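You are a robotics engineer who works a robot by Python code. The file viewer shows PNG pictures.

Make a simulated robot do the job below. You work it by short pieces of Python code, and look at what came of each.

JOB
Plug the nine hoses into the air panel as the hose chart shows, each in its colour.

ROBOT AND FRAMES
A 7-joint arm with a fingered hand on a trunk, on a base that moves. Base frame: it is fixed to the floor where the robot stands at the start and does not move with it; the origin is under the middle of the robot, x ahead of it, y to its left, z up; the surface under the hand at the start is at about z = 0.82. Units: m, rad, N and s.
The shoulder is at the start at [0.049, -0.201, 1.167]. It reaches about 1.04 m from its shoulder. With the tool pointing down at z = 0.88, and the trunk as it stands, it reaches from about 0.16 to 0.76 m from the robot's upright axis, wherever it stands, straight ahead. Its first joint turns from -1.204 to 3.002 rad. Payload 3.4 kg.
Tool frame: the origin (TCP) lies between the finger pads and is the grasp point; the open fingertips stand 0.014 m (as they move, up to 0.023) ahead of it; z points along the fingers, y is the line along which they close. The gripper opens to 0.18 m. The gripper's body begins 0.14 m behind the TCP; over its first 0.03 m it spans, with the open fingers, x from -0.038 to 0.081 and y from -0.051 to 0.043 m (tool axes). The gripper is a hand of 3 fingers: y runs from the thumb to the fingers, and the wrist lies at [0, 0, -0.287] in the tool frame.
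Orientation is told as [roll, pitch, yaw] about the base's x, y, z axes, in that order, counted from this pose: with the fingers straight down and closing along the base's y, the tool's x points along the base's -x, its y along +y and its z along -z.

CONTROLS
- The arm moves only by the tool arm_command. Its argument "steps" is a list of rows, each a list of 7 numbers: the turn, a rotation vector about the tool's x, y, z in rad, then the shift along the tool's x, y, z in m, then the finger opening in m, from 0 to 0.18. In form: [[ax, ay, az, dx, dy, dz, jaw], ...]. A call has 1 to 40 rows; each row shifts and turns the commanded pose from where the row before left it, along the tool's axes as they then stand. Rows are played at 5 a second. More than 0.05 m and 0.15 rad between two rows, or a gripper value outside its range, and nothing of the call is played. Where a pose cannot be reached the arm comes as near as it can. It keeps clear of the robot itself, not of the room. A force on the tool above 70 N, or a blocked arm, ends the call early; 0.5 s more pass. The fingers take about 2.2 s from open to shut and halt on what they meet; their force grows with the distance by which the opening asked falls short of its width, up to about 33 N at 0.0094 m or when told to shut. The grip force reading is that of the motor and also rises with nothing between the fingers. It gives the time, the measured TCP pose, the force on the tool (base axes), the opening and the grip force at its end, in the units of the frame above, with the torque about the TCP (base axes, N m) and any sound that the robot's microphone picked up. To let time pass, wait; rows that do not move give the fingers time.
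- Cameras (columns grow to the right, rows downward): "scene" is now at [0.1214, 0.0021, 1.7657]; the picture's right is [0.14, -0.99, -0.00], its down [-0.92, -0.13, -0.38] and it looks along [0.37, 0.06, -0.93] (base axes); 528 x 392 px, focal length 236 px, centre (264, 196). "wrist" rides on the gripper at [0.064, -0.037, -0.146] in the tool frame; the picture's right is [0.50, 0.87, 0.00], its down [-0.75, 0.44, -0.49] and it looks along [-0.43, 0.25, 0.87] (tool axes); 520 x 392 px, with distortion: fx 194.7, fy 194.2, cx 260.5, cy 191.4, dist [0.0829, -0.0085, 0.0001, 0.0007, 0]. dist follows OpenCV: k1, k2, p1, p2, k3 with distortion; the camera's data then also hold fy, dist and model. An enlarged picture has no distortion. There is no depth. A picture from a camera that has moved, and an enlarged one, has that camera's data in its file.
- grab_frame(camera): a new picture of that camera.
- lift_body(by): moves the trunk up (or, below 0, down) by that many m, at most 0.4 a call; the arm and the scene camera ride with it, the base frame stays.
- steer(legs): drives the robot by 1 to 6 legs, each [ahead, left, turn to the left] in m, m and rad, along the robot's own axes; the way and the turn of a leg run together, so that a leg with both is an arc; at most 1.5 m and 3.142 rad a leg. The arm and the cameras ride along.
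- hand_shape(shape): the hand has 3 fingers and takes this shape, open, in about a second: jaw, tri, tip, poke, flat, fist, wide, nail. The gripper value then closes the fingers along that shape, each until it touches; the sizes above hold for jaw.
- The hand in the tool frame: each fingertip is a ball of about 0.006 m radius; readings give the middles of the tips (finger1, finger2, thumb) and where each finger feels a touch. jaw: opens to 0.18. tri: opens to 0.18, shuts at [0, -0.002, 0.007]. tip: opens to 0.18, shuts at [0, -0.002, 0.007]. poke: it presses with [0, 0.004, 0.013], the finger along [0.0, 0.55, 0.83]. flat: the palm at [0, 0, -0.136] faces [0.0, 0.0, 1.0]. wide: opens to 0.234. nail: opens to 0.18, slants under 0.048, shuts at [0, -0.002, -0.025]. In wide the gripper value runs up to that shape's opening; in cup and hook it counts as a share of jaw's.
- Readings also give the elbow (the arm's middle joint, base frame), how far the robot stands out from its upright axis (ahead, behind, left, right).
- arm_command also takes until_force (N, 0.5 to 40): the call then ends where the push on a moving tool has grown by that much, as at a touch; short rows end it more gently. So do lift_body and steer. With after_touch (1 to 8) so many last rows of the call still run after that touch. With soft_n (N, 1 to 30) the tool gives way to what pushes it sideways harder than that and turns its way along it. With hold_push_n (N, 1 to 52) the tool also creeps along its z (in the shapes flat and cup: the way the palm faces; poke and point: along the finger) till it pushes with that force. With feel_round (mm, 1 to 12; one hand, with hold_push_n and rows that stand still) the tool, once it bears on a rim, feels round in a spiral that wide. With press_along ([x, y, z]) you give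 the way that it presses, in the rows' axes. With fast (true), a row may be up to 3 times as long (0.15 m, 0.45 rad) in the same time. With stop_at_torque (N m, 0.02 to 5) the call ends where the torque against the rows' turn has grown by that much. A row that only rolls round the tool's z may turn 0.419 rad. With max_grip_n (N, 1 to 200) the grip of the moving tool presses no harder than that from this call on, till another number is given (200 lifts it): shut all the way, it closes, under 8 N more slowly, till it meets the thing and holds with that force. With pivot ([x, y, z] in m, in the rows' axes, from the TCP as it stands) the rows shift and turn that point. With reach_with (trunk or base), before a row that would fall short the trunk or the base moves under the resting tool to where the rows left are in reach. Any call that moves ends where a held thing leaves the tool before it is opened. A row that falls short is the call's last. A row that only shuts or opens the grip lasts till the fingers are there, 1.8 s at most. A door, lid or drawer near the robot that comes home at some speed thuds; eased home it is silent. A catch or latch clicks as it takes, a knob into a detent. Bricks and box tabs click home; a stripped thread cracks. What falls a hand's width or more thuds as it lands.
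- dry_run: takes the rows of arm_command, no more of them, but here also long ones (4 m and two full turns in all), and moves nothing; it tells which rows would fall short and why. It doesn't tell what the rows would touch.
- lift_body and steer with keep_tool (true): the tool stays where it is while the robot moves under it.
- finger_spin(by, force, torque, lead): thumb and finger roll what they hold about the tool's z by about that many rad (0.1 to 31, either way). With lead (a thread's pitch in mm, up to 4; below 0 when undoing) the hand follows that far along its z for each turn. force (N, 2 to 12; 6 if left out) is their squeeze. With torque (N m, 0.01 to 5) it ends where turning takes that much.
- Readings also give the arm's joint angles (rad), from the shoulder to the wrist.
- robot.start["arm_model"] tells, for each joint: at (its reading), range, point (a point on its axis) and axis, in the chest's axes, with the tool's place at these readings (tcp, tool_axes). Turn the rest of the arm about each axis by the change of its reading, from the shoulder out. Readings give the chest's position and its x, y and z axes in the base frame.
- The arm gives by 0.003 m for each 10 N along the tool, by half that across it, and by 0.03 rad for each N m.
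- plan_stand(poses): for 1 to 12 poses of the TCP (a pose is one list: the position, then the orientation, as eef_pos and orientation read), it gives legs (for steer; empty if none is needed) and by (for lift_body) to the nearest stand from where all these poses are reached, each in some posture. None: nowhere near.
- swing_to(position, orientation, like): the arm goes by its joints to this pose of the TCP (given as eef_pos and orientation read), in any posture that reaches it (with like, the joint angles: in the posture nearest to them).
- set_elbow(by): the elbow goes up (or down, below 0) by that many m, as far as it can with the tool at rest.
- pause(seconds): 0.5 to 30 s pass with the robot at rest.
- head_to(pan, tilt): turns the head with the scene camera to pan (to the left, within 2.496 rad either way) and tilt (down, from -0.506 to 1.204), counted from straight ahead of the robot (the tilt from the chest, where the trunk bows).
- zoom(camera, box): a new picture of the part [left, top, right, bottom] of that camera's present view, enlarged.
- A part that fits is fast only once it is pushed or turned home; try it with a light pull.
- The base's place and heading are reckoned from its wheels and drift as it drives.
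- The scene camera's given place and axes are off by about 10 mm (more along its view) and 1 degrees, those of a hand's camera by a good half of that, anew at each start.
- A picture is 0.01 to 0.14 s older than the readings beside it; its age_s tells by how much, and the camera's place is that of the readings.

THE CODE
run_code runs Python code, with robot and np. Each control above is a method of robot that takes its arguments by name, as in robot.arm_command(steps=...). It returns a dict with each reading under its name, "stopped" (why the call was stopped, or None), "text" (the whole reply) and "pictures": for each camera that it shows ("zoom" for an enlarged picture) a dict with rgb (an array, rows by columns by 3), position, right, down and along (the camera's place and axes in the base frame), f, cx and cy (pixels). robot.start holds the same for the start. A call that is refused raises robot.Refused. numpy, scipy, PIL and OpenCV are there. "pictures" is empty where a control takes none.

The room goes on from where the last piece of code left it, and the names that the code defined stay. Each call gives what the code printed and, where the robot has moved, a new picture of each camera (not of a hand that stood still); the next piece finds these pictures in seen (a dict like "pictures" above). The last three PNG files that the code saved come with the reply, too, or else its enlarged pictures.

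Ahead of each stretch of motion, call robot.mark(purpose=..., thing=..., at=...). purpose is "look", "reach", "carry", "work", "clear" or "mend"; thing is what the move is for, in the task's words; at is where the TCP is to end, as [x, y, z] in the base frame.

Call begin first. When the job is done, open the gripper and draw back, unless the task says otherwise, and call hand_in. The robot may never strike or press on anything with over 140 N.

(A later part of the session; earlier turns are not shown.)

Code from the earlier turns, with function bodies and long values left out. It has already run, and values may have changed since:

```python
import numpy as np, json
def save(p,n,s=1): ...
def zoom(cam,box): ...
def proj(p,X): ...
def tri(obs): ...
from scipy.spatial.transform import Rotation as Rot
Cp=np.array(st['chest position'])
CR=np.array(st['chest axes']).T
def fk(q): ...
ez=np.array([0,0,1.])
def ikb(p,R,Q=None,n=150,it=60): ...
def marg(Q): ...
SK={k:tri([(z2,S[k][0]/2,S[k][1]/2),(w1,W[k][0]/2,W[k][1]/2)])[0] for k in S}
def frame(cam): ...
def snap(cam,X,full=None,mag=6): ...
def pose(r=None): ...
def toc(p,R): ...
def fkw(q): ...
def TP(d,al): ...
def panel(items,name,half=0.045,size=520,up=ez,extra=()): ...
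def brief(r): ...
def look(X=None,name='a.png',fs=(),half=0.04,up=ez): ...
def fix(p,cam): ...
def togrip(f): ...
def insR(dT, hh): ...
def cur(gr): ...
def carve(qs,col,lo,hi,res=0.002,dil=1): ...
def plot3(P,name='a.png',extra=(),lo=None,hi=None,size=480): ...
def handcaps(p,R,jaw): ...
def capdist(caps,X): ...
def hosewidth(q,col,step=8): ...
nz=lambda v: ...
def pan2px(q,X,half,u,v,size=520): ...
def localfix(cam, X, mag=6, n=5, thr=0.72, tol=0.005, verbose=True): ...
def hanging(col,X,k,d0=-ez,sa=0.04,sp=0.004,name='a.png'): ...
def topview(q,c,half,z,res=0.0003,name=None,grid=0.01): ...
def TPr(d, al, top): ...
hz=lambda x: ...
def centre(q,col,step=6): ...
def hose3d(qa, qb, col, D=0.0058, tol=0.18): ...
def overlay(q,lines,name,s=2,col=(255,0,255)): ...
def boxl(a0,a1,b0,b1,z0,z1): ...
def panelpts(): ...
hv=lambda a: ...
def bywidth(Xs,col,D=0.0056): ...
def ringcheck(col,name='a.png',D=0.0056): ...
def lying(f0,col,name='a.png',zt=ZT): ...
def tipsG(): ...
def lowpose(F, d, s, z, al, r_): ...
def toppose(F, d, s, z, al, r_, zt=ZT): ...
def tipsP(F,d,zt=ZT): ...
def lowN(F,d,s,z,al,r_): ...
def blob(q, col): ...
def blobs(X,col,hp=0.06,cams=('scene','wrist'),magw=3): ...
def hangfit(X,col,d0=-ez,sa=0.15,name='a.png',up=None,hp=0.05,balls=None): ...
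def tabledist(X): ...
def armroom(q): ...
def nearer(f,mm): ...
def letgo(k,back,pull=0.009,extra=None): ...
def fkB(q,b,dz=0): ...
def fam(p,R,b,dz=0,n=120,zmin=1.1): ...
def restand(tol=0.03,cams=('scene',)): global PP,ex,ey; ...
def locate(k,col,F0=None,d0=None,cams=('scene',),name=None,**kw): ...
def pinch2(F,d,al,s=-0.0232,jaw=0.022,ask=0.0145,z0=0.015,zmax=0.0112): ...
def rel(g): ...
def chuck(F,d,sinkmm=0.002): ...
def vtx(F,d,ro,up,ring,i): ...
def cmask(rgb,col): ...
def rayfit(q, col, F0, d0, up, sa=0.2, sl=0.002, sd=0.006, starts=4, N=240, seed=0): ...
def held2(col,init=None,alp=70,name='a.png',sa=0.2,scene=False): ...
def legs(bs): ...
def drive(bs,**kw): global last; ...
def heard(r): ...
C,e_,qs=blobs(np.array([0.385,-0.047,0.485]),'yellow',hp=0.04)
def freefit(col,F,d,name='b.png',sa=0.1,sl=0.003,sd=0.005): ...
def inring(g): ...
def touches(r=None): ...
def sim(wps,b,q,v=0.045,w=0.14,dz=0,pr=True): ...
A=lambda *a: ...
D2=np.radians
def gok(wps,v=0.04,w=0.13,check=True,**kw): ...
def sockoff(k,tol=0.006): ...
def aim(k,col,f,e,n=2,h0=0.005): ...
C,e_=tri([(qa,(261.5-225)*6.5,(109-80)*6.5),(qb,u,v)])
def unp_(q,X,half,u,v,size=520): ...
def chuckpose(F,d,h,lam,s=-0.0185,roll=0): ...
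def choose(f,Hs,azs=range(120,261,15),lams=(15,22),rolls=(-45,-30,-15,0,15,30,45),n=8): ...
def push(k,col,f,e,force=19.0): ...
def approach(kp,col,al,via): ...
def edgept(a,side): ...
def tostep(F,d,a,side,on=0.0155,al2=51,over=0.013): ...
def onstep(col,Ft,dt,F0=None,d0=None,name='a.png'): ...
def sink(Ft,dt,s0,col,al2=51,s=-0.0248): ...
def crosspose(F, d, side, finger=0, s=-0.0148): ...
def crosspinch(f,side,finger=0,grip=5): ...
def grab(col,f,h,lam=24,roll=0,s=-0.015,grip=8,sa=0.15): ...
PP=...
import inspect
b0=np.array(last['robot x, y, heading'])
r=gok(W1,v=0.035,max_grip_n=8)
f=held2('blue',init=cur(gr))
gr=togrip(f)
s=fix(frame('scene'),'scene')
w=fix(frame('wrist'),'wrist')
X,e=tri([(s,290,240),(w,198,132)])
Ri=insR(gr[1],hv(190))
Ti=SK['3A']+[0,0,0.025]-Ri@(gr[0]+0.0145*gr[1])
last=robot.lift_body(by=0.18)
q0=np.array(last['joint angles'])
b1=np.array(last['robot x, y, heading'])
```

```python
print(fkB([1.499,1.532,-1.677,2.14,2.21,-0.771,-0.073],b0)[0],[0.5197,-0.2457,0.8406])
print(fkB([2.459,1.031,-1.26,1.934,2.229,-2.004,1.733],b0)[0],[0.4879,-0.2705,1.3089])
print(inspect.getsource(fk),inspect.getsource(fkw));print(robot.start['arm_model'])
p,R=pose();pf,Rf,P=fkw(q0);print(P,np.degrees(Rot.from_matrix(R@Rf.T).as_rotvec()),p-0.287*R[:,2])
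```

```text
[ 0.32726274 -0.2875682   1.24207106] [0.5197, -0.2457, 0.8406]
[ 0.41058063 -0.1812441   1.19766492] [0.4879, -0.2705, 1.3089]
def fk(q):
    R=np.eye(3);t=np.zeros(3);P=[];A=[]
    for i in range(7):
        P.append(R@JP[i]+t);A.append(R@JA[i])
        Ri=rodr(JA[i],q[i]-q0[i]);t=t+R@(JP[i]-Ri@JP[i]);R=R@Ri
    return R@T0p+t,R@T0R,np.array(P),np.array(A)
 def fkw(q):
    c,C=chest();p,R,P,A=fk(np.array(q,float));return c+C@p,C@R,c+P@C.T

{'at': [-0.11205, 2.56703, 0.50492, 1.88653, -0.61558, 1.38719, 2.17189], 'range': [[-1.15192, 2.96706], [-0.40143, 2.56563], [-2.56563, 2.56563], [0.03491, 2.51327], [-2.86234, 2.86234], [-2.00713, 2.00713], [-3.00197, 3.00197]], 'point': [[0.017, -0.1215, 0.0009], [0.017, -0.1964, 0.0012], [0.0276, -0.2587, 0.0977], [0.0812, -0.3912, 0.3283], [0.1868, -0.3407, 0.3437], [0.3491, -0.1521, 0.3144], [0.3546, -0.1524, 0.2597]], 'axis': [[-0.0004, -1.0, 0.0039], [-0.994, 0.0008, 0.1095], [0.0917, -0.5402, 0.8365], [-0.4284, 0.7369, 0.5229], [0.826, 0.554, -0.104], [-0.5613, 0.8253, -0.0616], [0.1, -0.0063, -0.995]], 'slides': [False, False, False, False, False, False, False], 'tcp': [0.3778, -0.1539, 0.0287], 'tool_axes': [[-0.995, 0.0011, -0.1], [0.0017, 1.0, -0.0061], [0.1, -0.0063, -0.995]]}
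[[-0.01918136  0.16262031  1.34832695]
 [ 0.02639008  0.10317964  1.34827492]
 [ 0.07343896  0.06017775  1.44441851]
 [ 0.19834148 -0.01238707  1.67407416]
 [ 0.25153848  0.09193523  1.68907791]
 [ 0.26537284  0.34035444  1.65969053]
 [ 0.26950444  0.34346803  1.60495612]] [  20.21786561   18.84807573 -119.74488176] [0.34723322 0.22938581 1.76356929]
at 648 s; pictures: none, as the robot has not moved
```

```python
q0=np.array(robot.start['arm_model']['at'])
import types,dis
def gl(code):
    s={i.argval for i in dis.get_instructions(code) if i.opname=='LOAD_GLOBAL'}
    for c in code.co_consts:
        if isinstance(c,types.CodeType): s|=gl(c)
    return s
use={}
for n,v in list(globals().items()):
    if isinstance(v,types.FunctionType) and v.__globals__ is globals():
        for a in gl(v.__code__):
            if a in globals() and not callable(globals()[a]) and not isinstance(globals()[a],types.ModuleType): use.setdefault(a,[]).append(n)
print({k:v[:4] for k,v in use.items()})
qc=np.array(last['joint angles']);print(fkw(qc)[0],fkB(qc,b1,0.18)[0],pose()[0])
q2=sim([(A(0.36,0.25,1.13),TP(hv(40),D2(5)),None),(A(0.50,0.21,1.07),TP(hv(18),D2(-20)),None),(Ti,Ri,None)],b1,qc)
```

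```text
{'robot': ['zoom', 'frame', 'cmd', 'go'], 'R0': ['Rof', 'oof'], 'T0R': ['fk', 'fkb'], 'T0p': ['fk', 'fkb'], 'JA': ['fk', 'fkb'], 'q0': ['fk', 'fkb'], 'JP': ['fk', 'fkb'], 'QR': ['ik', 'ikb', 'marg', 'best'], 'ez': ['Rpick', 'Rins', 'tochest', 'ba'], 'CR': ['tochest', 'fkB'], 'Cp': ['tochest', 'fkB'], 'rng': ['ikb', 'best', 'bestfam', 'fam'], 'st': ['show', 'brief'], 'STAND': ['observe', 'ba', 'drive'], 'VIEW': ['observe'], 'SK': ['observe', 'ba', 'pan', 'topan'], 'DONE': ['observe', 'sockoff', 'panelpts', 'localfix'], 'OBS': ['observe', 'ba'], 'KS': ['ba'], 'CAL': ['ba', '_fix0'], 'last': ['pose', 'chest', 'legto', 'fingercaps'], 'JAW': ['plan', 'cmd', 'pinch', 'step'], 'PD': ['unp', 'fitlying', 'panel', 'inhand'], 'ro': ['unp'], 'n': ['unp'], 'ZP': ['fitlying', 'frompix'], 'RB': ['TP', 'TI', 'brief', 'inhand'], 'PL': ['locate', 'restand', 'approach'], 'RAD': ['fingercaps', 'handcaps', 'TPr'], 'ey': ['pan', 'topan', 'panelpts', 'restand'], 'ex': ['pan', 'topan', 'panelpts', 'hanging'], 'ZT': ['step', 'lowpose', 'lowN', 'tostep'], 'EM': ['pscore'], 'd0': ['fr'], 'RG': ['fr'], 'pts': ['fr'], 'sg': ['fr'], 'qf': ['fr'], 'up': ['fr'], 'hp': ['hz'], 'ZPL': ['edgept', 'onstep'], 'dt': ['rel'], 'l': ['rel'], 'Ft': ['rel']}
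[0.37847676 0.31099207 1.49139362] [0.40983242 0.34103187 1.45257588] [0.384  0.3097 1.4905]
15 rows; end [ 1.97  1.03 -1.97  1.07  2.11 -1.95  1.56  0.    1.22] min margins [0.66 1.27 0.6  0.16 0.63 0.   0.77] err 0.0 elbow 1.22
at 648 s; pictures: none, as the robot has not moved
```

```python
s=fix(frame('scene'),'scene');w=fix(frame('wrist'),'wrist')
X,e=tri([(s,301,219),(w,198,155)]);print(X,e)
assert X[0]<0.355
last=robot.lift_body(by=-0.18);print(last['eef_pos'],last['stopped'],last['chest position'])
r=gok([(A(0.36,0.26,1.15),TP(hv(42),D2(5)),None),(A(0.47,0.22,1.07),TP(hv(22),D2(-15)),None)],v=0.035);brief(r)
f=held2('blue',init=cur(gr));gr=togrip(f)
```

```text
[0.35867569 0.24499318 1.07758502] [np.float64(0.0029075479758309754), np.float64(0.002907547975830912)]
Traceback (most recent call last):
  File "code267", line 3, in <module>
    assert X[0]<0.355
           ^^^^^^^^^^
AssertionError
at 650 s; pictures: none, as the robot has not moved
```

```python
r=gok([(A(0.35,0.28,1.38),TP(hv(48),D2(10)),None)],v=0.035)
last=robot.lift_body(by=-0.18);print(last['eef_pos'],last['stopped'],last['chest position'])
r=gok([(A(0.38,0.25,1.12),TP(hv(36),D2(0)),None),(A(0.48,0.21,1.06),TP(hv(22),D2(-15)),None)],v=0.035);brief(r)
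f=held2('blue',init=cur(gr));gr=togrip(f)
```

```text
went 4 rows; err mm [-1.2 -2.3 -1.3] deg [-0.1 -0.  -0.2] F [-0.2, -0.6, -1.2] stop None q [2.358, 1.117, -1.449, 2.19, 2.222, -1.904, 2.075]
[0.3506, 0.2803, 1.2003] None [-0.0841, 0.266, 1.1706]
went 7 rows; err mm [-2.9  0.7 -0.4] deg [ 0.2 -0.1  0.3] F [-0.3, 1.1, -0.8] stop None q [2.14, 1.229, -1.648, 1.894, 2.084, -2.012, 2.11]
  p [0.4771, 0.2107, 1.0596] F [-0.3, 1.1, -0.8] T [-0.01, -0.04, -0.01] w 0.017 g 5.2
  tipsG [[-0.2, -13.3, 6.7], [10.2, 5.3, 6.3], [-10.5, 5.6, 6.0]]
  touchG [[1.2, -10.4, 8.1], [7.2, 4.1, 5.9], [-6.1, 5.0, 4.6]]
scores [20.1, 19.9, 19.8, 19.8] ang [0.  0.4 0.2 0.2] k 0.975 | tilt 15.1 G: F [  5.5 -10.9  24. ] alpha 62.5 side 8.6 ball dist [10.7 10.2 13.8] ball s [-15.  -22.3 -25.8]
at 659 s; pictures: scene, wrist, a.png
```

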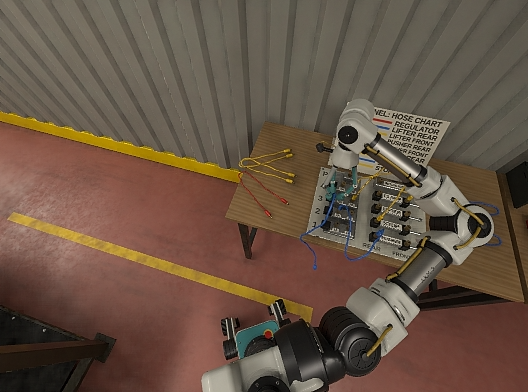

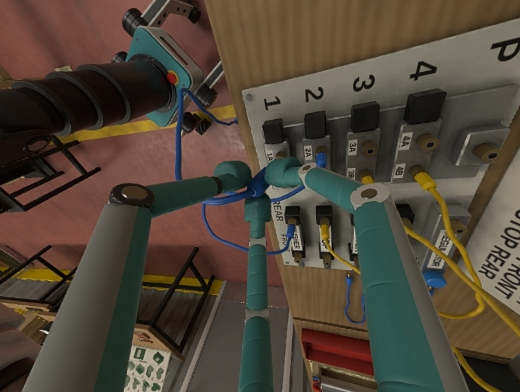

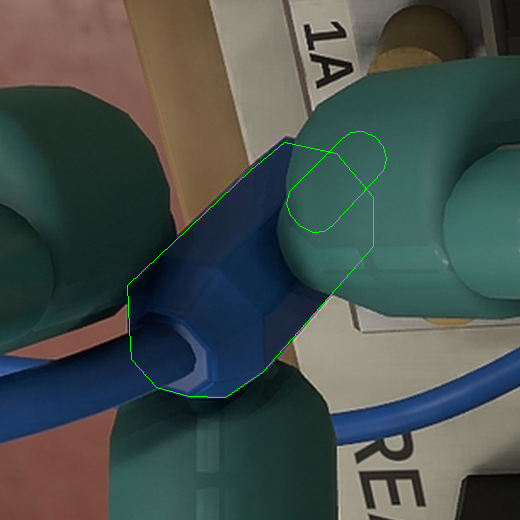

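```python
restand(cams=('scene','wrist'),tol=0.025)
def inschoice(k,gr,hds,h=-0.014):
    qc=np.array(last['joint angles']);out=[]
    for hd in hds:
        Ri=insR(gr[1],hv(hd+180));Ti=SK[k]+[0,0,h]-Ri@(gr[0]+0.0145*gr[1]);P_=PP[np.linalg.norm((PP-SK[k])[:,:2],axis=1)>0.0095]
        Q,e_=ikb(*toc(Ti,Ri),Q=qc[None].copy(),it=30)
        print(hd,'clear',[round(capdist(handcaps(Ti,Ri,j),P_).min()*1000,1) for j in (0.015,0.036)],'err',e_.round(3),Q[0].round(2),armroom(Q[0]))
inschoice('3A',gr,(-30,-20,-10,0,10,20,30))
```

```text
scene 4A [0.3 6.9] 0.84 | scene 1A [0.5 5.3] 0.82 | scene REG [1.5 7.5] 0.87 | scene CR [1.7 6.9] 0.83 | scene LR [1.7 6.4] 0.8 | wrist P [2.  6.2] 0.87 | wrist 4A [1.5 5.8] 0.81 | wrist 3A [1.4 5.2] 0.8 | wrist REG [3.4 5.9] 0.81 | 
rms mm 0.052 max 0.27 cal [[ 2.3 -4.3  6.3  6.5  3.6  3.4]
 [ 0.2  1.7  3.1 -3.6  9.9 -6.4]] sd wrist [0.3 0.3 0.6 0.5 0.5 0.8] stands [[  6.  -10.5 -14.2]
 [  5.6  -7.8  -9.7]
 [  5.2  -7.6  -9.9]
 [  5.3  -7.7  -9.9]
 [  6.2  -8.8 -11.8]
 [  1.2 -10.8 -13.1]
 [ -2.5  -7.7  -9.2]
 [ -0.6  -8.3  -6.6]
 [  1.8  -9.6  -8.5]
 [ -0.4  -7.9 -12.6]
 [ -2.7  -5.7  -8.4]] sd sock [0.42 0.49 0.58]
panel shift mm [2.3 5.6] deg 0.52 9
-30 clear [np.float64(14.4), np.float64(6.6)] err [0.] [ 1.88  1.34 -1.79  1.37  2.12 -1.62  2.23] [0.297, 0.278, 0.149]
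-20 clear [np.float64(17.3), np.float64(11.3)] err [0.] [ 1.86  1.27 -1.79  1.29  2.12 -1.69  2.06] [0.299, 0.278, 0.149]
-10 clear [np.float64(14.9), np.float64(11.5)] err [0.] [ 1.84  1.2  -1.78  1.23  2.1  -1.76  1.9 ] [0.3, 0.278, 0.149]
0 clear [np.float64(12.3), np.float64(6.4)] err [0.] [ 1.83  1.15 -1.78  1.18  2.07 -1.82  1.74] [0.3, 0.278, 0.149]
10 clear [np.float64(10.5), np.float64(2.3)] err [0.] [ 1.82  1.1  -1.78  1.16  2.03 -1.87  1.59] [0.3, 0.278, 0.149]
20 clear [np.float64(9.3), np.float64(0.3)] err [0.] [ 1.81  1.06 -1.78  1.15  1.99 -1.91  1.45] [0.3, 0.278, 0.149]
30 clear [np.float64(9.4), np.float64(-0.3)] err [0.] [ 1.8   1.03 -1.78  1.17  1.94 -1.94  1.31] [0.3, 0.278, 0.149]
at 664 s; pictures: 2139_zoom.png, 2140_zoom.png, 2141_zoom.png
```

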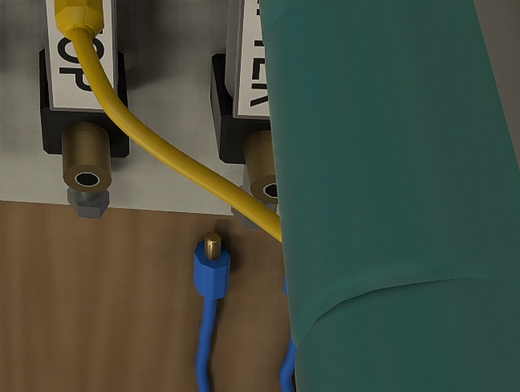

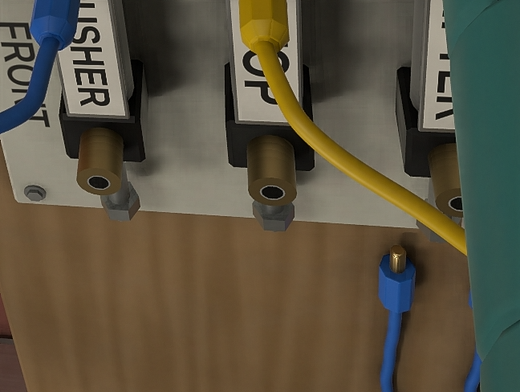

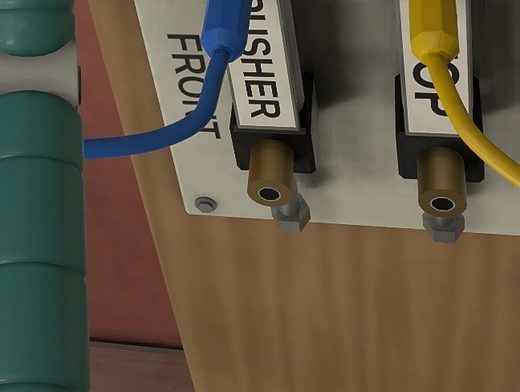

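```python
k='3A';Ri=insR(gr[1],hv(177));Ti=SK[k]+[0,0,0.018]-Ri@(gr[0]+0.0145*gr[1])
robot.mark(purpose='carry',thing='blue hose plug into 3A',at=(Ti-[0,0,0.03]).tolist())
r=gok([(Ti+[-0.025,0.03,0.05],Ri,None),(Ti,Ri,None,0.02)],v=0.03);brief(r)
f=held2('blue',init=cur(gr));e=sockoff(k,0.012);look(SK[k],name='c.png',fs=[f],half=0.05)
```

```text
went 8 rows; err mm [4.1 0.3 0.4] deg [-0.2  0.1 -0.4] F [0.2, 0.7, 0.7] stop None q [1.855, 1.171, -1.717, 1.211, 2.066, -1.873, 1.826]
  p [0.6064, 0.1532, 0.9403] F [0.2, 0.7, 0.7] T [0.0, -0.06, 0.01] w 0.0156 g 5.6
  tipsG [[-0.2, -13.3, 6.7], [9.4, 5.8, 7.1], [-10.4, 5.9, 6.6]]
  touchG [[1.0, -9.8, 7.8], [6.9, 4.0, 6.2], [-6.6, 4.8, 5.2]]
scores [16.8, 16.8, 16.7, 16.6] ang [0.  0.2 0.5 0.3] k 0.968 | tilt 0.9 G: F [  4.6 -10.1  27.2] alpha 63.3 side 8.2 ball dist [12.3  9.8 12.3] ball s [-17.4 -24.2 -27.5]

socket offset mm [-1.3  1.4  0. ] ['4A', 'P', 'LR'] [1 1 1]
at 669 s; pictures: scene, wrist, a.png, c.png
```

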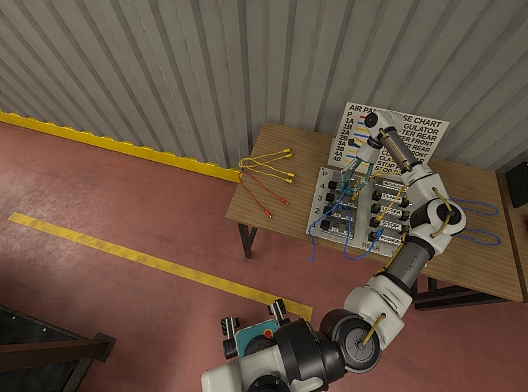

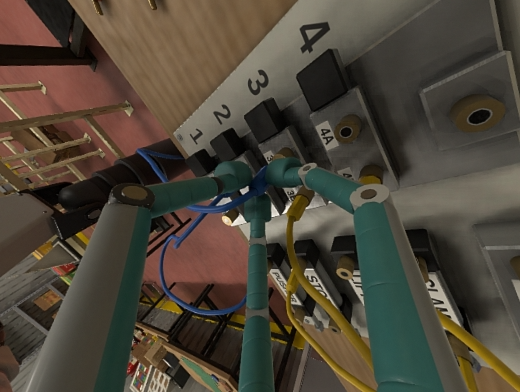

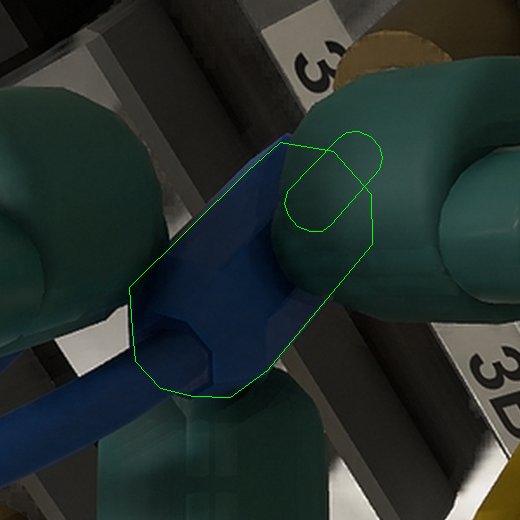

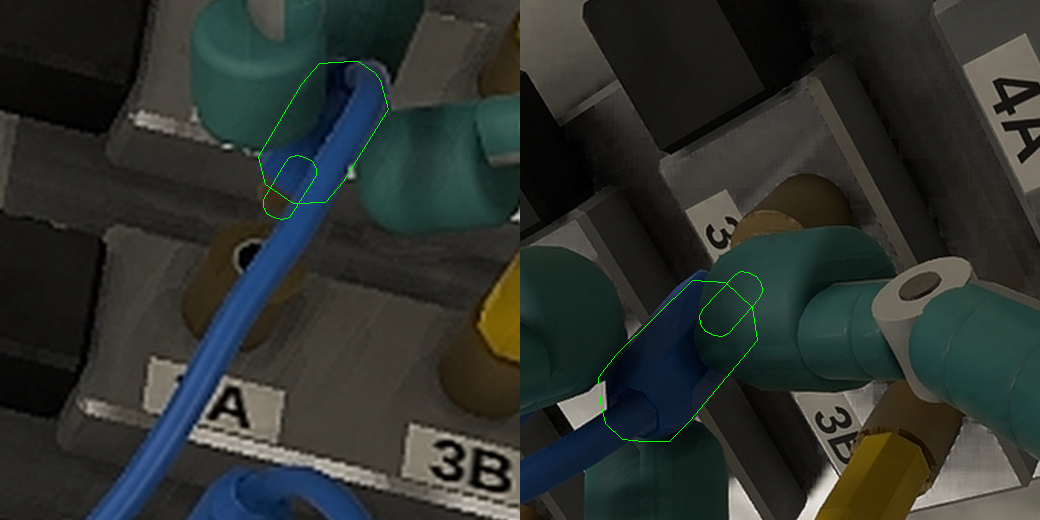

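```python
f,off,e=aim(k,'blue',f,e,n=1)
```

```text
went 1 rows; err mm [-1.5 -0.7  1. ] deg [-0.3  0.1  0. ] F [0.8, -0.6, 0.3] stop None q [1.868, 1.197, -1.728, 1.267, 2.059, -1.85, 1.847]
scores [18.9, 18.8, 18.8, 18.7] ang [0.  0.3 0.1 0.1] k 0.977 | tilt 3.3 G: F [  1.7 -11.6  27.7] alpha 63.9 side 5.3 ball dist [11.4 12.  12.1] ball s [-17.7 -25.3 -28.9]

socket offset mm [-1.7  1.3  0. ] ['4A', 'P', 'LR'] [1 1 1]
tip off mm [0.2 3.3 5.6] [[-0.0, -0.0141], [0.0094, 0.0058], [-0.0106, 0.0072]]
went 8 rows; err mm [1.  1.3 1.7] deg [ 0.3 -0.   0.1] F [0.1, 1.2, 0.3] stop stopped in row 8: the force on the tool changed by as much as was asked; the commanded pose now lies on the row's line, as far along as the tool got q [1.852, 1.18, -1.737, 1.279, 2.025, -1.85, 1.88]
  p [0.6018, 0.153, 0.9177] F [0.1, 1.2, 0.3] T [0.03, -0.07, 0.02] w 0.0156 g 8.3
  tipsG [[-0.3, -13.7, 6.2], [9.4, 5.8, 7.1], [-10.6, 7.2, 5.9]]
  touchG [[1.0, -10.1, 9.0], [7.2, 3.8, 6.1], [-6.3, 4.5, 4.9]]
  > stopped in row 8: the force on the tool changed by as much as was asked; the commanded pose now lies on the row's line, as far along as the tool got
scores [16.9, 16.8, 16.8, 16.0] ang [0.  0.  0.1 0.3] k 0.967 | tilt 0.6 G: F [ 3.6 -9.5 24.8] alpha 64.3 side 4.7 ball dist [12.1  9.7 14. ] ball s [-15.2 -22.  -25.3]
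tip off mm [ 0.2 -0.9 -3.7]
at 673 s; pictures: scene, wrist, b.png, a.png
```

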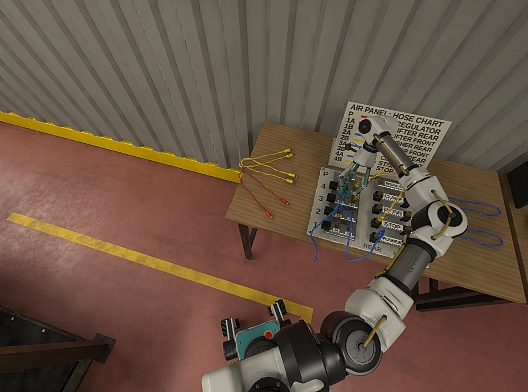

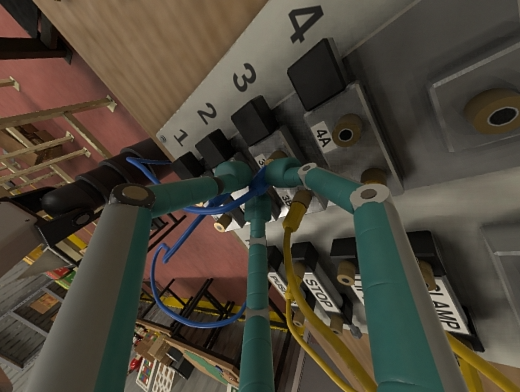

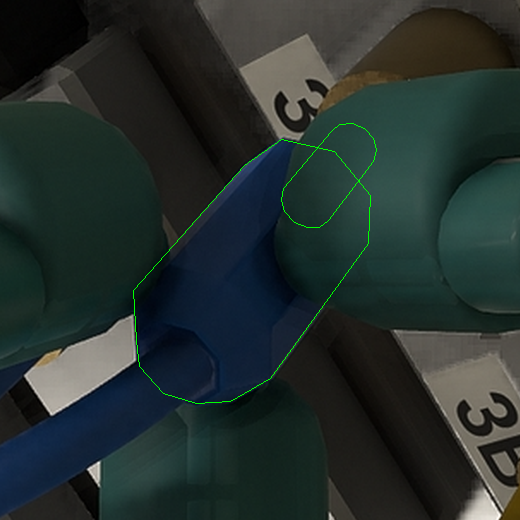

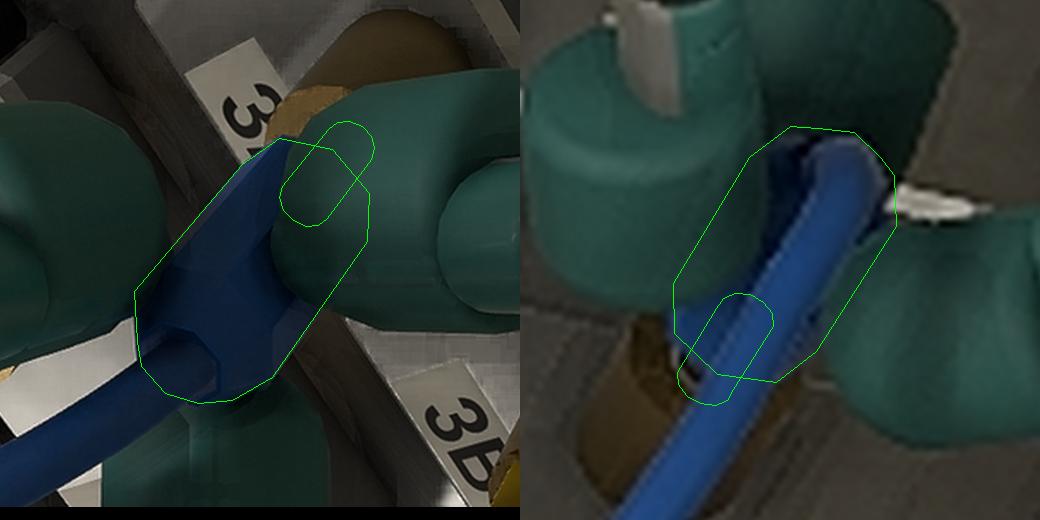

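```python
robot.mark(purpose='work',thing='blue hose plug into 3A',at=(pose()[0]-[0,0,0.012]).tolist())
ok=push(k,'blue',f,e);print(ok);look(SK[k]+[0,0,0.01],half=0.035)
```

```text
went 11 rows; err mm [0.5 0.5 7.4] deg [-0.2  0.2 -0. ] F [3.5, -0.3, 14.8] stop None q [1.82, 1.176, -1.733, 1.269, 2.016, -1.822, 1.862]
  p [0.6021, 0.1541, 0.9036] F [3.5, -0.3, 14.8] T [-0.02, -0.08, 0.01] w 0.0174 g 8.1
  tipsG [[-0.9, -11.4, 4.7], [9.1, 7.1, 6.2], [-10.6, 7.2, 5.9]]
  touchG [[2.0, -9.0, 9.5], [6.7, 5.2, 4.7], [-6.9, 4.8, 6.0]]
  > heard: snap
went down mm 14.1 of 10.5
True
at 676 s; pictures: scene, wrist, a.png
```

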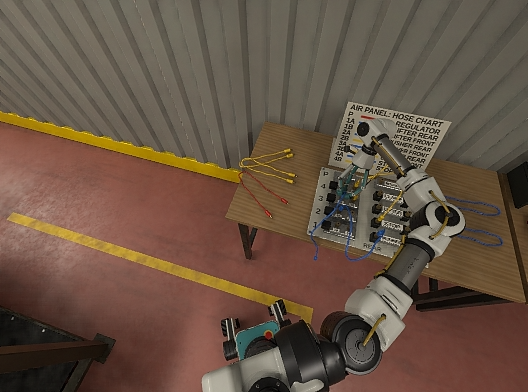

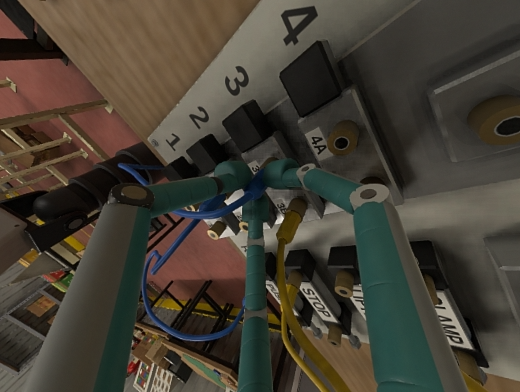

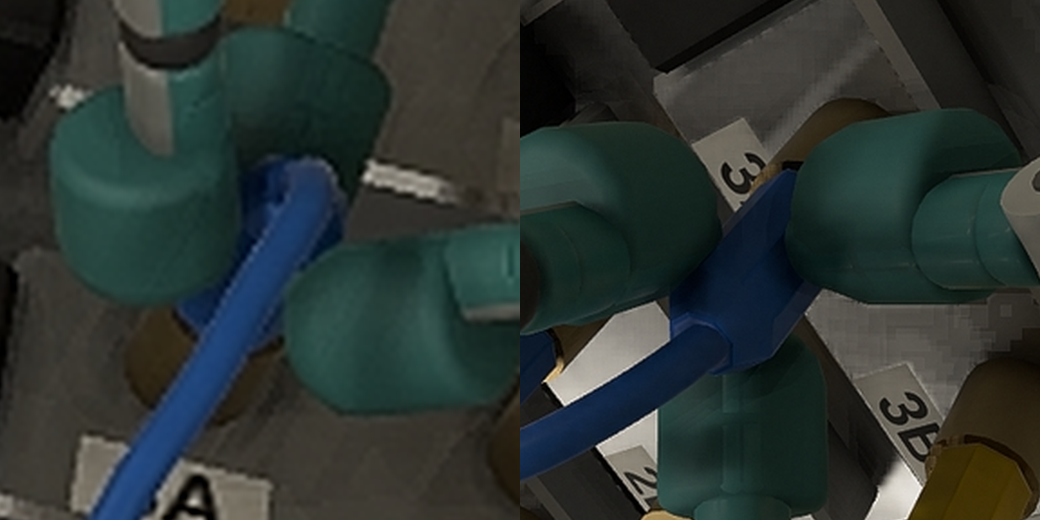

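```python
p,R=pose()
r=letgo(k,A(0.012,0.006,0),pull=0.014,extra=[(A(0.59,0.19,1.08),TP(hv(15),D2(-8)),0.04)])
PP=panelpts();print(r['joint angles'],r['stands out'])
s=fix(frame('scene'),'scene');w=fix(frame('wrist'),'wrist');save(s,'a.png',2);save(w,'b.png',2)
save(snap('scene',A(0.42,0.17,0.85),mag=4),'c.png',2)
```

```text
pull: F [0.4, 0.9, -7.4] rose mm 4.8 ['mean force: [0.73, 1.94, -5.61]']
went 8 rows; err mm [-1.7  1.8  2.4] deg [0.1 0.4 0.1] F [-0.2, 0.4, 0.1] stop None q [2.129, 1.168, -1.632, 1.602, 1.873, -2.016, 1.944]
[2.129, 1.168, -1.632, 1.602, 1.873, -2.016, 1.944] [0.622, 0.286, 0.27, 0.619]
at 682 s; pictures: scene, wrist, a.png, b.png, c.png
```

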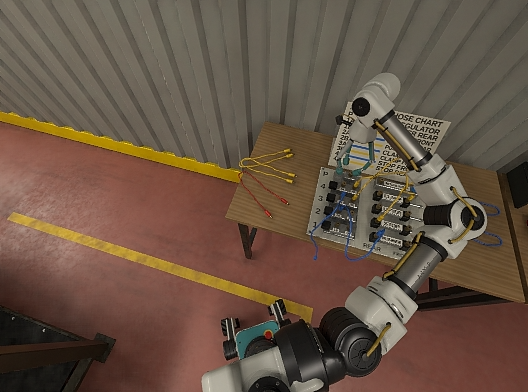

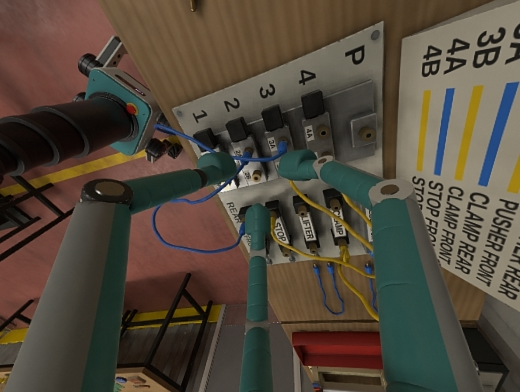

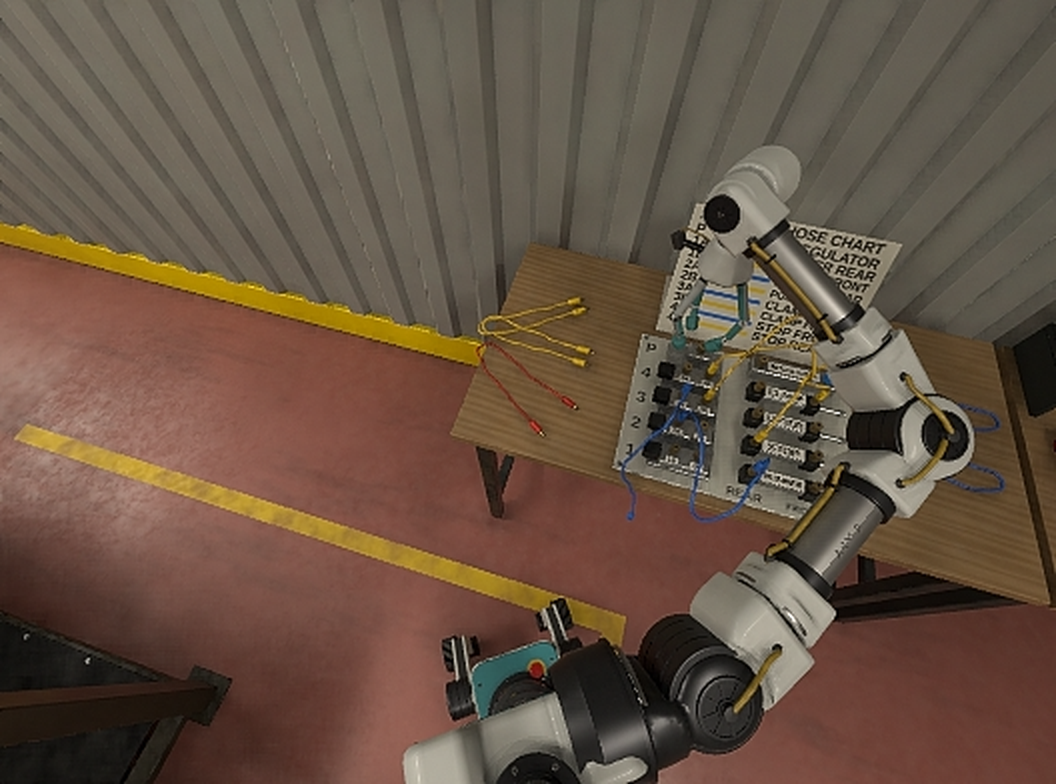

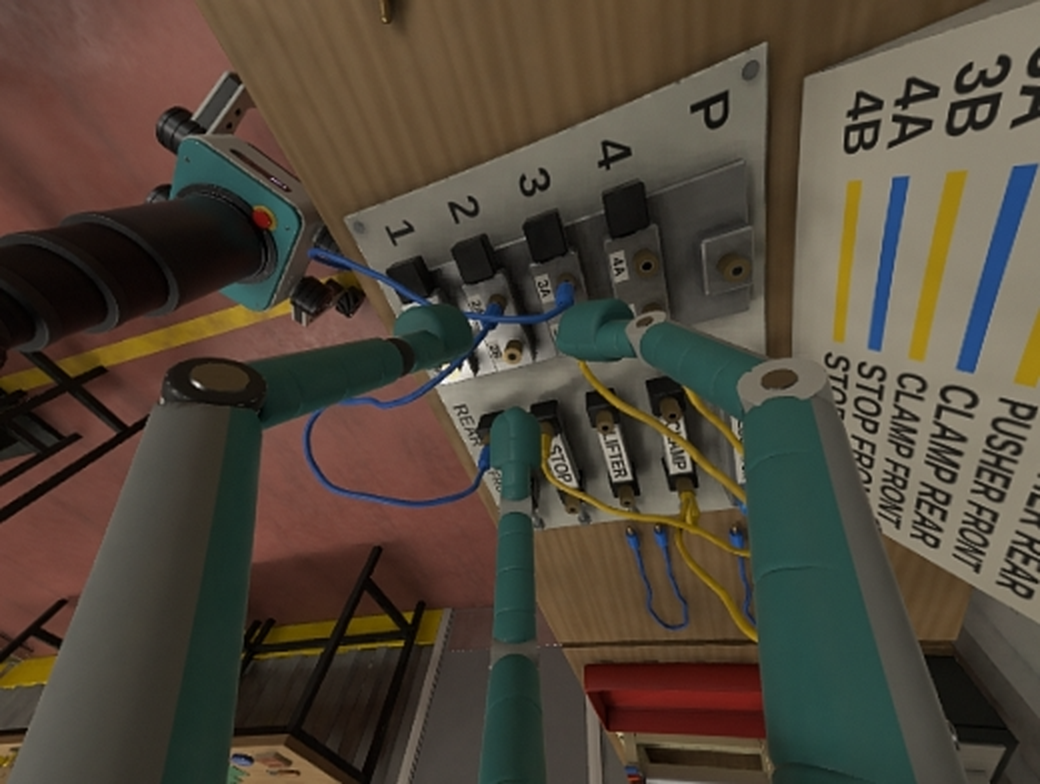

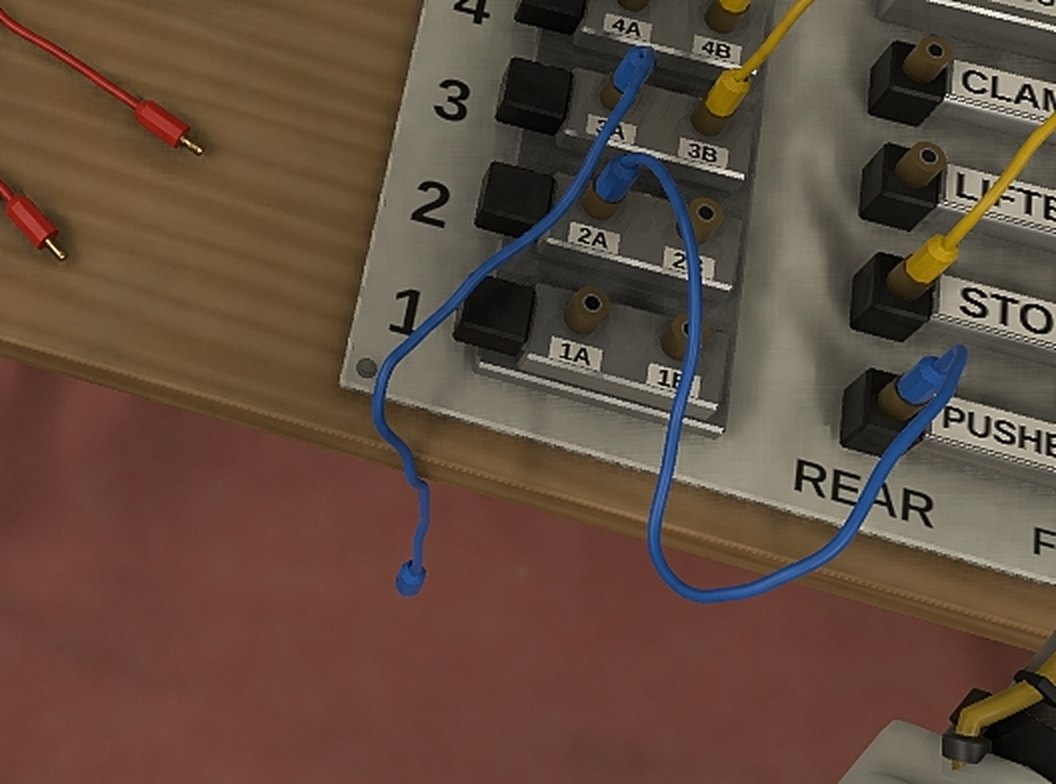

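```python
X,e=tri([(s,315,258),(w,158,127)]);print(X,e)
C,e,qs=blobs(X,'blue',hp=0.03);print(C,e);panel([(q,[],C) for q in qs],'a.png',half=0.06)
```

```text
[0.32436708 0.20604318 0.78982559] [np.float64(0.019594503519370924), np.float64(0.01959450351937087)]
[0.33343127 0.19239284 0.76279457] 0.021312061370656436
at 682 s; pictures: a.png
```

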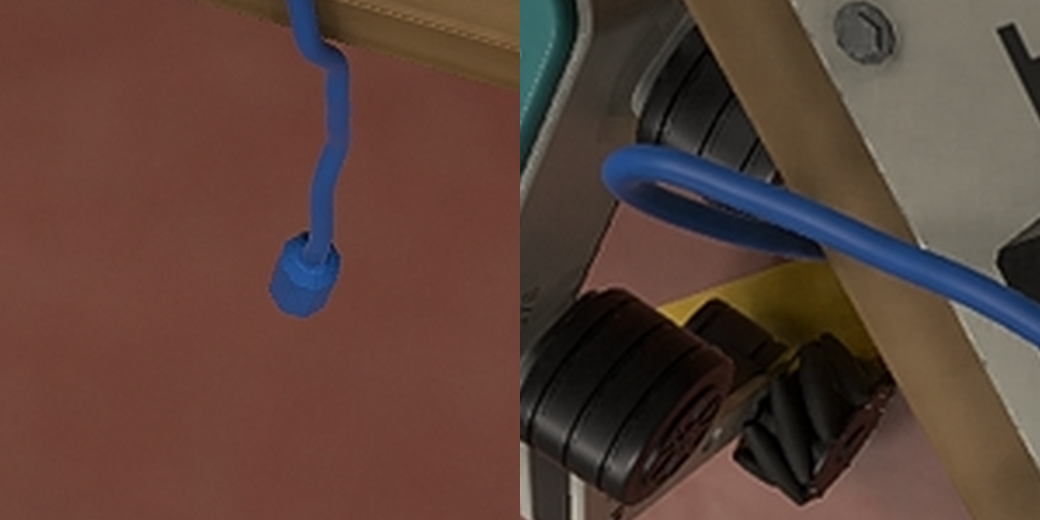

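```python
qS0=qs[0];uS0=blob({**qS0,'rgb':np.where((np.linalg.norm(np.stack(np.meshgrid(np.arange(528),np.arange(392)),-1)-proj(qS0,C),axis=2)<40)[...,None],qS0['rgb'],0)},'blue');print(uS0)
qa=fix(snap('scene',A(0.66,-0.01,0.97),mag=4),'scene');qb=fix(zoom('wrist',[200,140,460,336]),'wrist')
save(qa,'b.png',2);save(qb,'c.png',2)
PY=carve([qa,qb],'yellow',(0.5,-0.25,0.885),(0.80,0.2,1.15),res=0.003);print(len(PY));plot3(PY,'a.png',lo=(0.45,-0.25,0.8),hi=(0.85,0.2,1.2),size=600)
```

```text
(np.float64(276.9862753604182), np.float64(199.59240822752932), np.float32(9.390699))
5647
at 682 s; pictures: b.png, c.png, a.png
```

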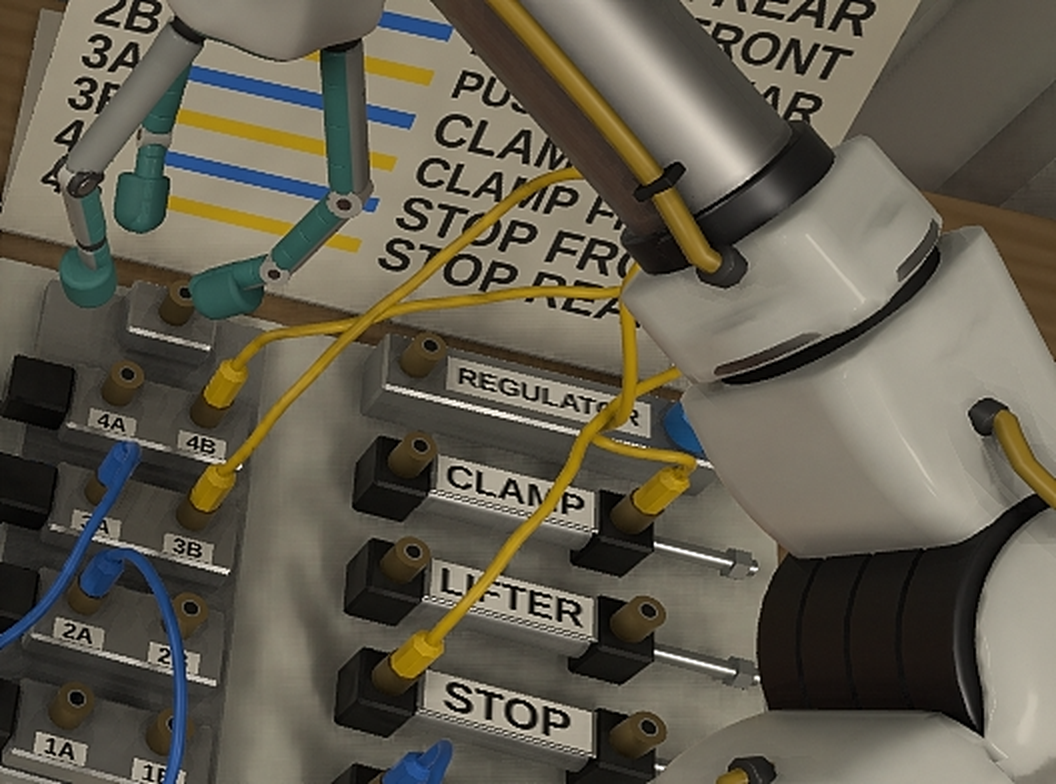

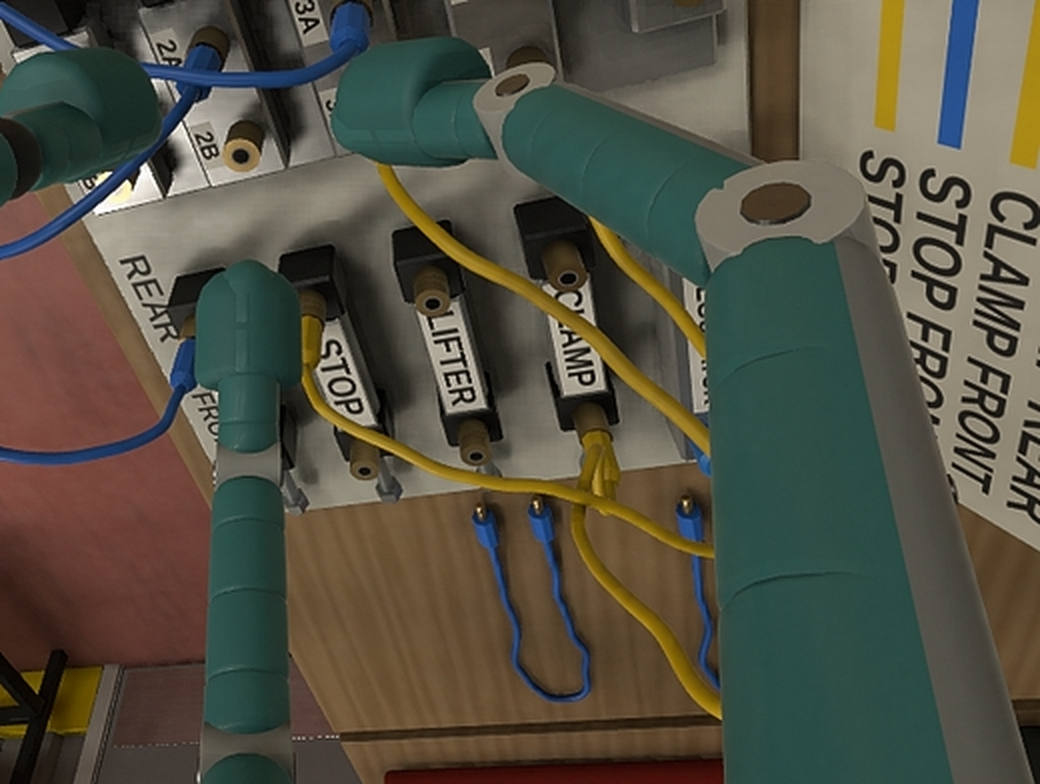

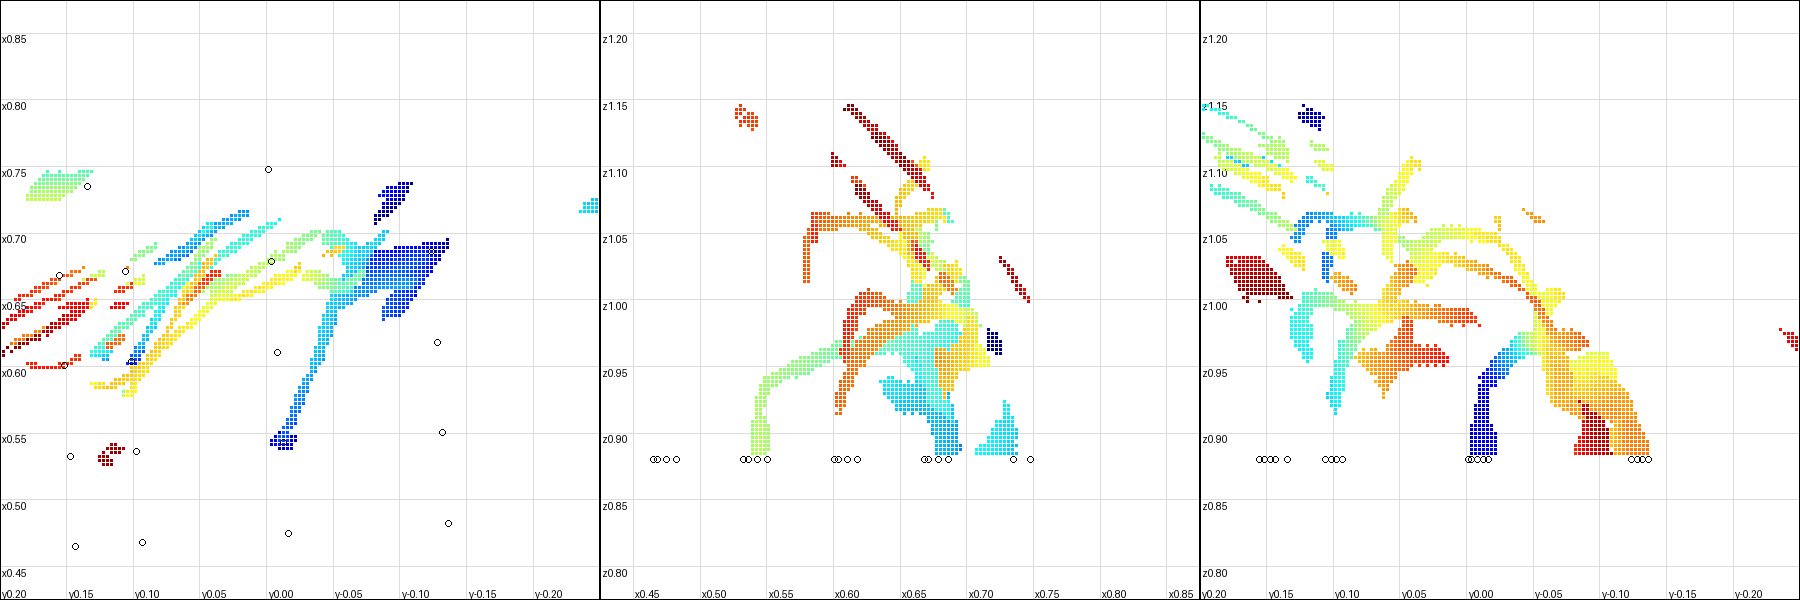

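```python
Fh=A(0.345,0.19,0.72);pc,Rc=chuckpose(Fh,-ez,hv(180),25,-0.015,0);res=[]
for bx in (-0.2,-0.27):
  for by in (0.1,0.2,0.3):
    for th in (0.0,0.3,0.6):
        b=np.array([bx,by,th]);qq=fam(pc,Rc,b,n=40,zmin=1.0)
        if qq is not None: res.append((marg(qq),bx,by,th,*qq,fkB(qq,b)[2][3][2]))
res.sort(reverse=True);print(np.array(res).round(2))
qc=np.array(last['joint angles'])
for b in ([-0.25,0.2,0.45],[-0.25,0.25,0.3],[-0.22,0.2,0.5]):
    b=np.array(b);print(b,fkB(qc,b)[0])
    sim([(A(0.27,0.15,1.06),TP(hv(110),0),None),(A(0.23,0.2,0.92),TP(hv(170),0),None),(A(0.23,0.2,0.80),TP(hv(180),D2(0)),None),(pc,Rc,None)],b,qc)
```

```text
[[ 0.64 -0.27  0.1   0.    1.45  0.24 -1.85  1.79  0.83 -1.35 -0.36  1.08]
 [ 0.56 -0.27  0.2   0.    1.38  0.49 -1.79  1.95  0.75 -1.35 -0.47  1.06]
 [ 0.52 -0.2   0.1   0.    1.44  0.26 -1.9   1.99  0.78 -1.44 -0.2   1.07]
 [ 0.52 -0.27  0.1   0.3   1.31  0.61 -1.7   1.99  0.73 -1.48 -0.3   1.05]
 [ 0.47 -0.27  0.3   0.    1.14  0.73 -1.51  2.04  0.66 -1.4  -0.72  1.01]
 [ 0.37 -0.2   0.2   0.    1.19  0.54 -1.65  2.14  0.61 -1.56 -0.45  1.  ]
 [ 0.37 -0.27  0.2   0.3   1.23  0.87 -1.64  2.14  0.67 -1.43 -0.4   1.05]
 [ 0.35 -0.2   0.1   0.3   1.27  0.61 -1.73  2.16  0.67 -1.6  -0.16  1.03]
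 [ 0.34 -0.27  0.1   0.6   0.9   0.94 -1.26  2.17  0.6  -1.63 -0.33  1.  ]
 [ 0.29 -0.27  0.3   0.3   0.77  1.06 -1.14  2.22  0.59 -1.44 -0.67  1.01]
 [ 0.27 -0.2   0.3   0.    1.15  0.8  -1.62  2.25  0.59 -1.45 -0.57  1.02]
 [ 0.21 -0.27  0.2   0.6   0.56  1.17 -0.97  2.31  0.56 -1.52 -0.43  1.02]
 [ 0.2  -0.2   0.2   0.3   1.07  0.88 -1.56  2.32  0.56 -1.59 -0.33  1.02]
 [ 0.18 -0.2   0.1   0.6   1.    0.95 -1.49  2.33  0.58 -1.68 -0.12  1.02]
 [ 0.14 -0.27  0.3   0.6   1.69  1.53 -2.29  2.37  0.55 -1.15 -0.32  1.15]
 [ 0.11 -0.2   0.3   0.3   0.73  1.13 -1.24  2.4   0.49 -1.49 -0.52  1.02]
 [ 0.05 -0.2   0.2   0.6   0.43  1.14 -0.96  2.47  0.44 -1.64 -0.33  1.  ]]
[-0.25  0.2   0.45] [0.41856416 0.00287194 1.08502872]
30 rows; end [ 1.4   1.06 -1.91  2.29  0.65 -1.36 -0.2   0.    1.1 ] min margins [0.83 1.38 0.66 0.09 0.87 0.   1.12] err 0.0 elbow 1.1
[-0.25  0.25  0.3 ] [ 0.38159846 -0.0448235   1.08502872]
31 rows; end [ 1.38  1.01 -1.86  2.25  0.65 -1.33 -0.33  0.    1.09] min margins [0.83 1.4  0.71 0.12 0.89 0.   1.13] err 0.0 elbow 1.09
[-0.22  0.2   0.5 ] [0.45758093 0.03653258 1.08502872]
29 rows; end [ 1.26  1.14 -1.8   2.38  0.58 -1.44 -0.16  0.    1.08] min margins [0.81 1.32 0.72 0.   0.81 0.   1.12] err 0.006 elbow 1.08
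at 682 s; pictures: none, as the robot has not moved
```

```python
robot.mark(purpose='reach',thing='blue hose plug, hanging',at=[0.345,0.19,0.75])
drive([[-0.25,0.1,0.15]]);SK0={a:SK[a].copy() for a in SK};restand(tol=0.025)
sh=np.mean([SK[a]-SK0[a] for a in ('1A','2A','1B')],0);print(sh)
def shifted(q,sh): q=dict(q);q['position']=q['position']+sh;return q
q1_=fix(snap('scene',A(0.345,0.19,0.76)),'scene');save(q1_,'a.png',2);print(blob(q1_,'blue'))
qd=fix(snap('scene',A(0.66,-0.01,0.97),mag=4.5),'scene');save(qd,'b.png',2)
```

```text
base [-0.2474, 0.0956, 0.146] None tcp [0.3363, -0.2988, 1.0828] g 0.0 0.0396
scene P [ 0.3 -3.9] 0.83 | scene 4A [ 0.5 -3.7] 0.83 | scene 2B [ 0.3 -3.3] 0.8 | scene 1A [ 0.4 -2.9] 0.77 | scene 1B [ 0.2 -2.9] 0.79 | scene REG [-0.3 -4.1] 0.82 | scene CR [-0.1 -3.8] 0.85 | scene LR [-0.2 -3.6] 0.82 | scene LF [-0.6 -3.5] 0.82 | scene SF [-0.7 -3.3] 0.82 | scene PF [-0.6 -3. ] 0.79 | 
rms mm 0.051 max 0.26 cal [[ 2.2 -4.3  6.3  6.5  3.6  3.4]
 [ 0.2  1.7  3.2 -3.6  9.9 -6.4]] sd wrist [0.3 0.3 0.6 0.5 0.5 0.8] stands [[  6.1  -6.9 -10.2]
 [  5.7  -4.3  -5.7]
 [  5.2  -4.1  -5.9]
 [  5.4  -4.2  -5.9]
 [  6.3  -5.3  -7.8]
 [  1.3  -7.2  -9.1]
 [ -2.4  -4.2  -5.2]
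 [ -0.5  -4.7  -2.5]
 [  1.9  -6.   -4.4]
 [ -0.3  -4.3  -8.6]
 [ -2.5  -2.1  -4.3]
 [  0.    3.6   4.2]] sd sock [0.87 0.83 0.58]
panel shift mm [ 0.1 -3.5] deg -0.23 11
[ 0.00045933 -0.00313396  0.00004265]
(np.float64(300.66500339124), np.float64(209.78774163675325), np.float32(8.5938))
at 684 s; pictures: scene, wrist, a.png, b.png
```

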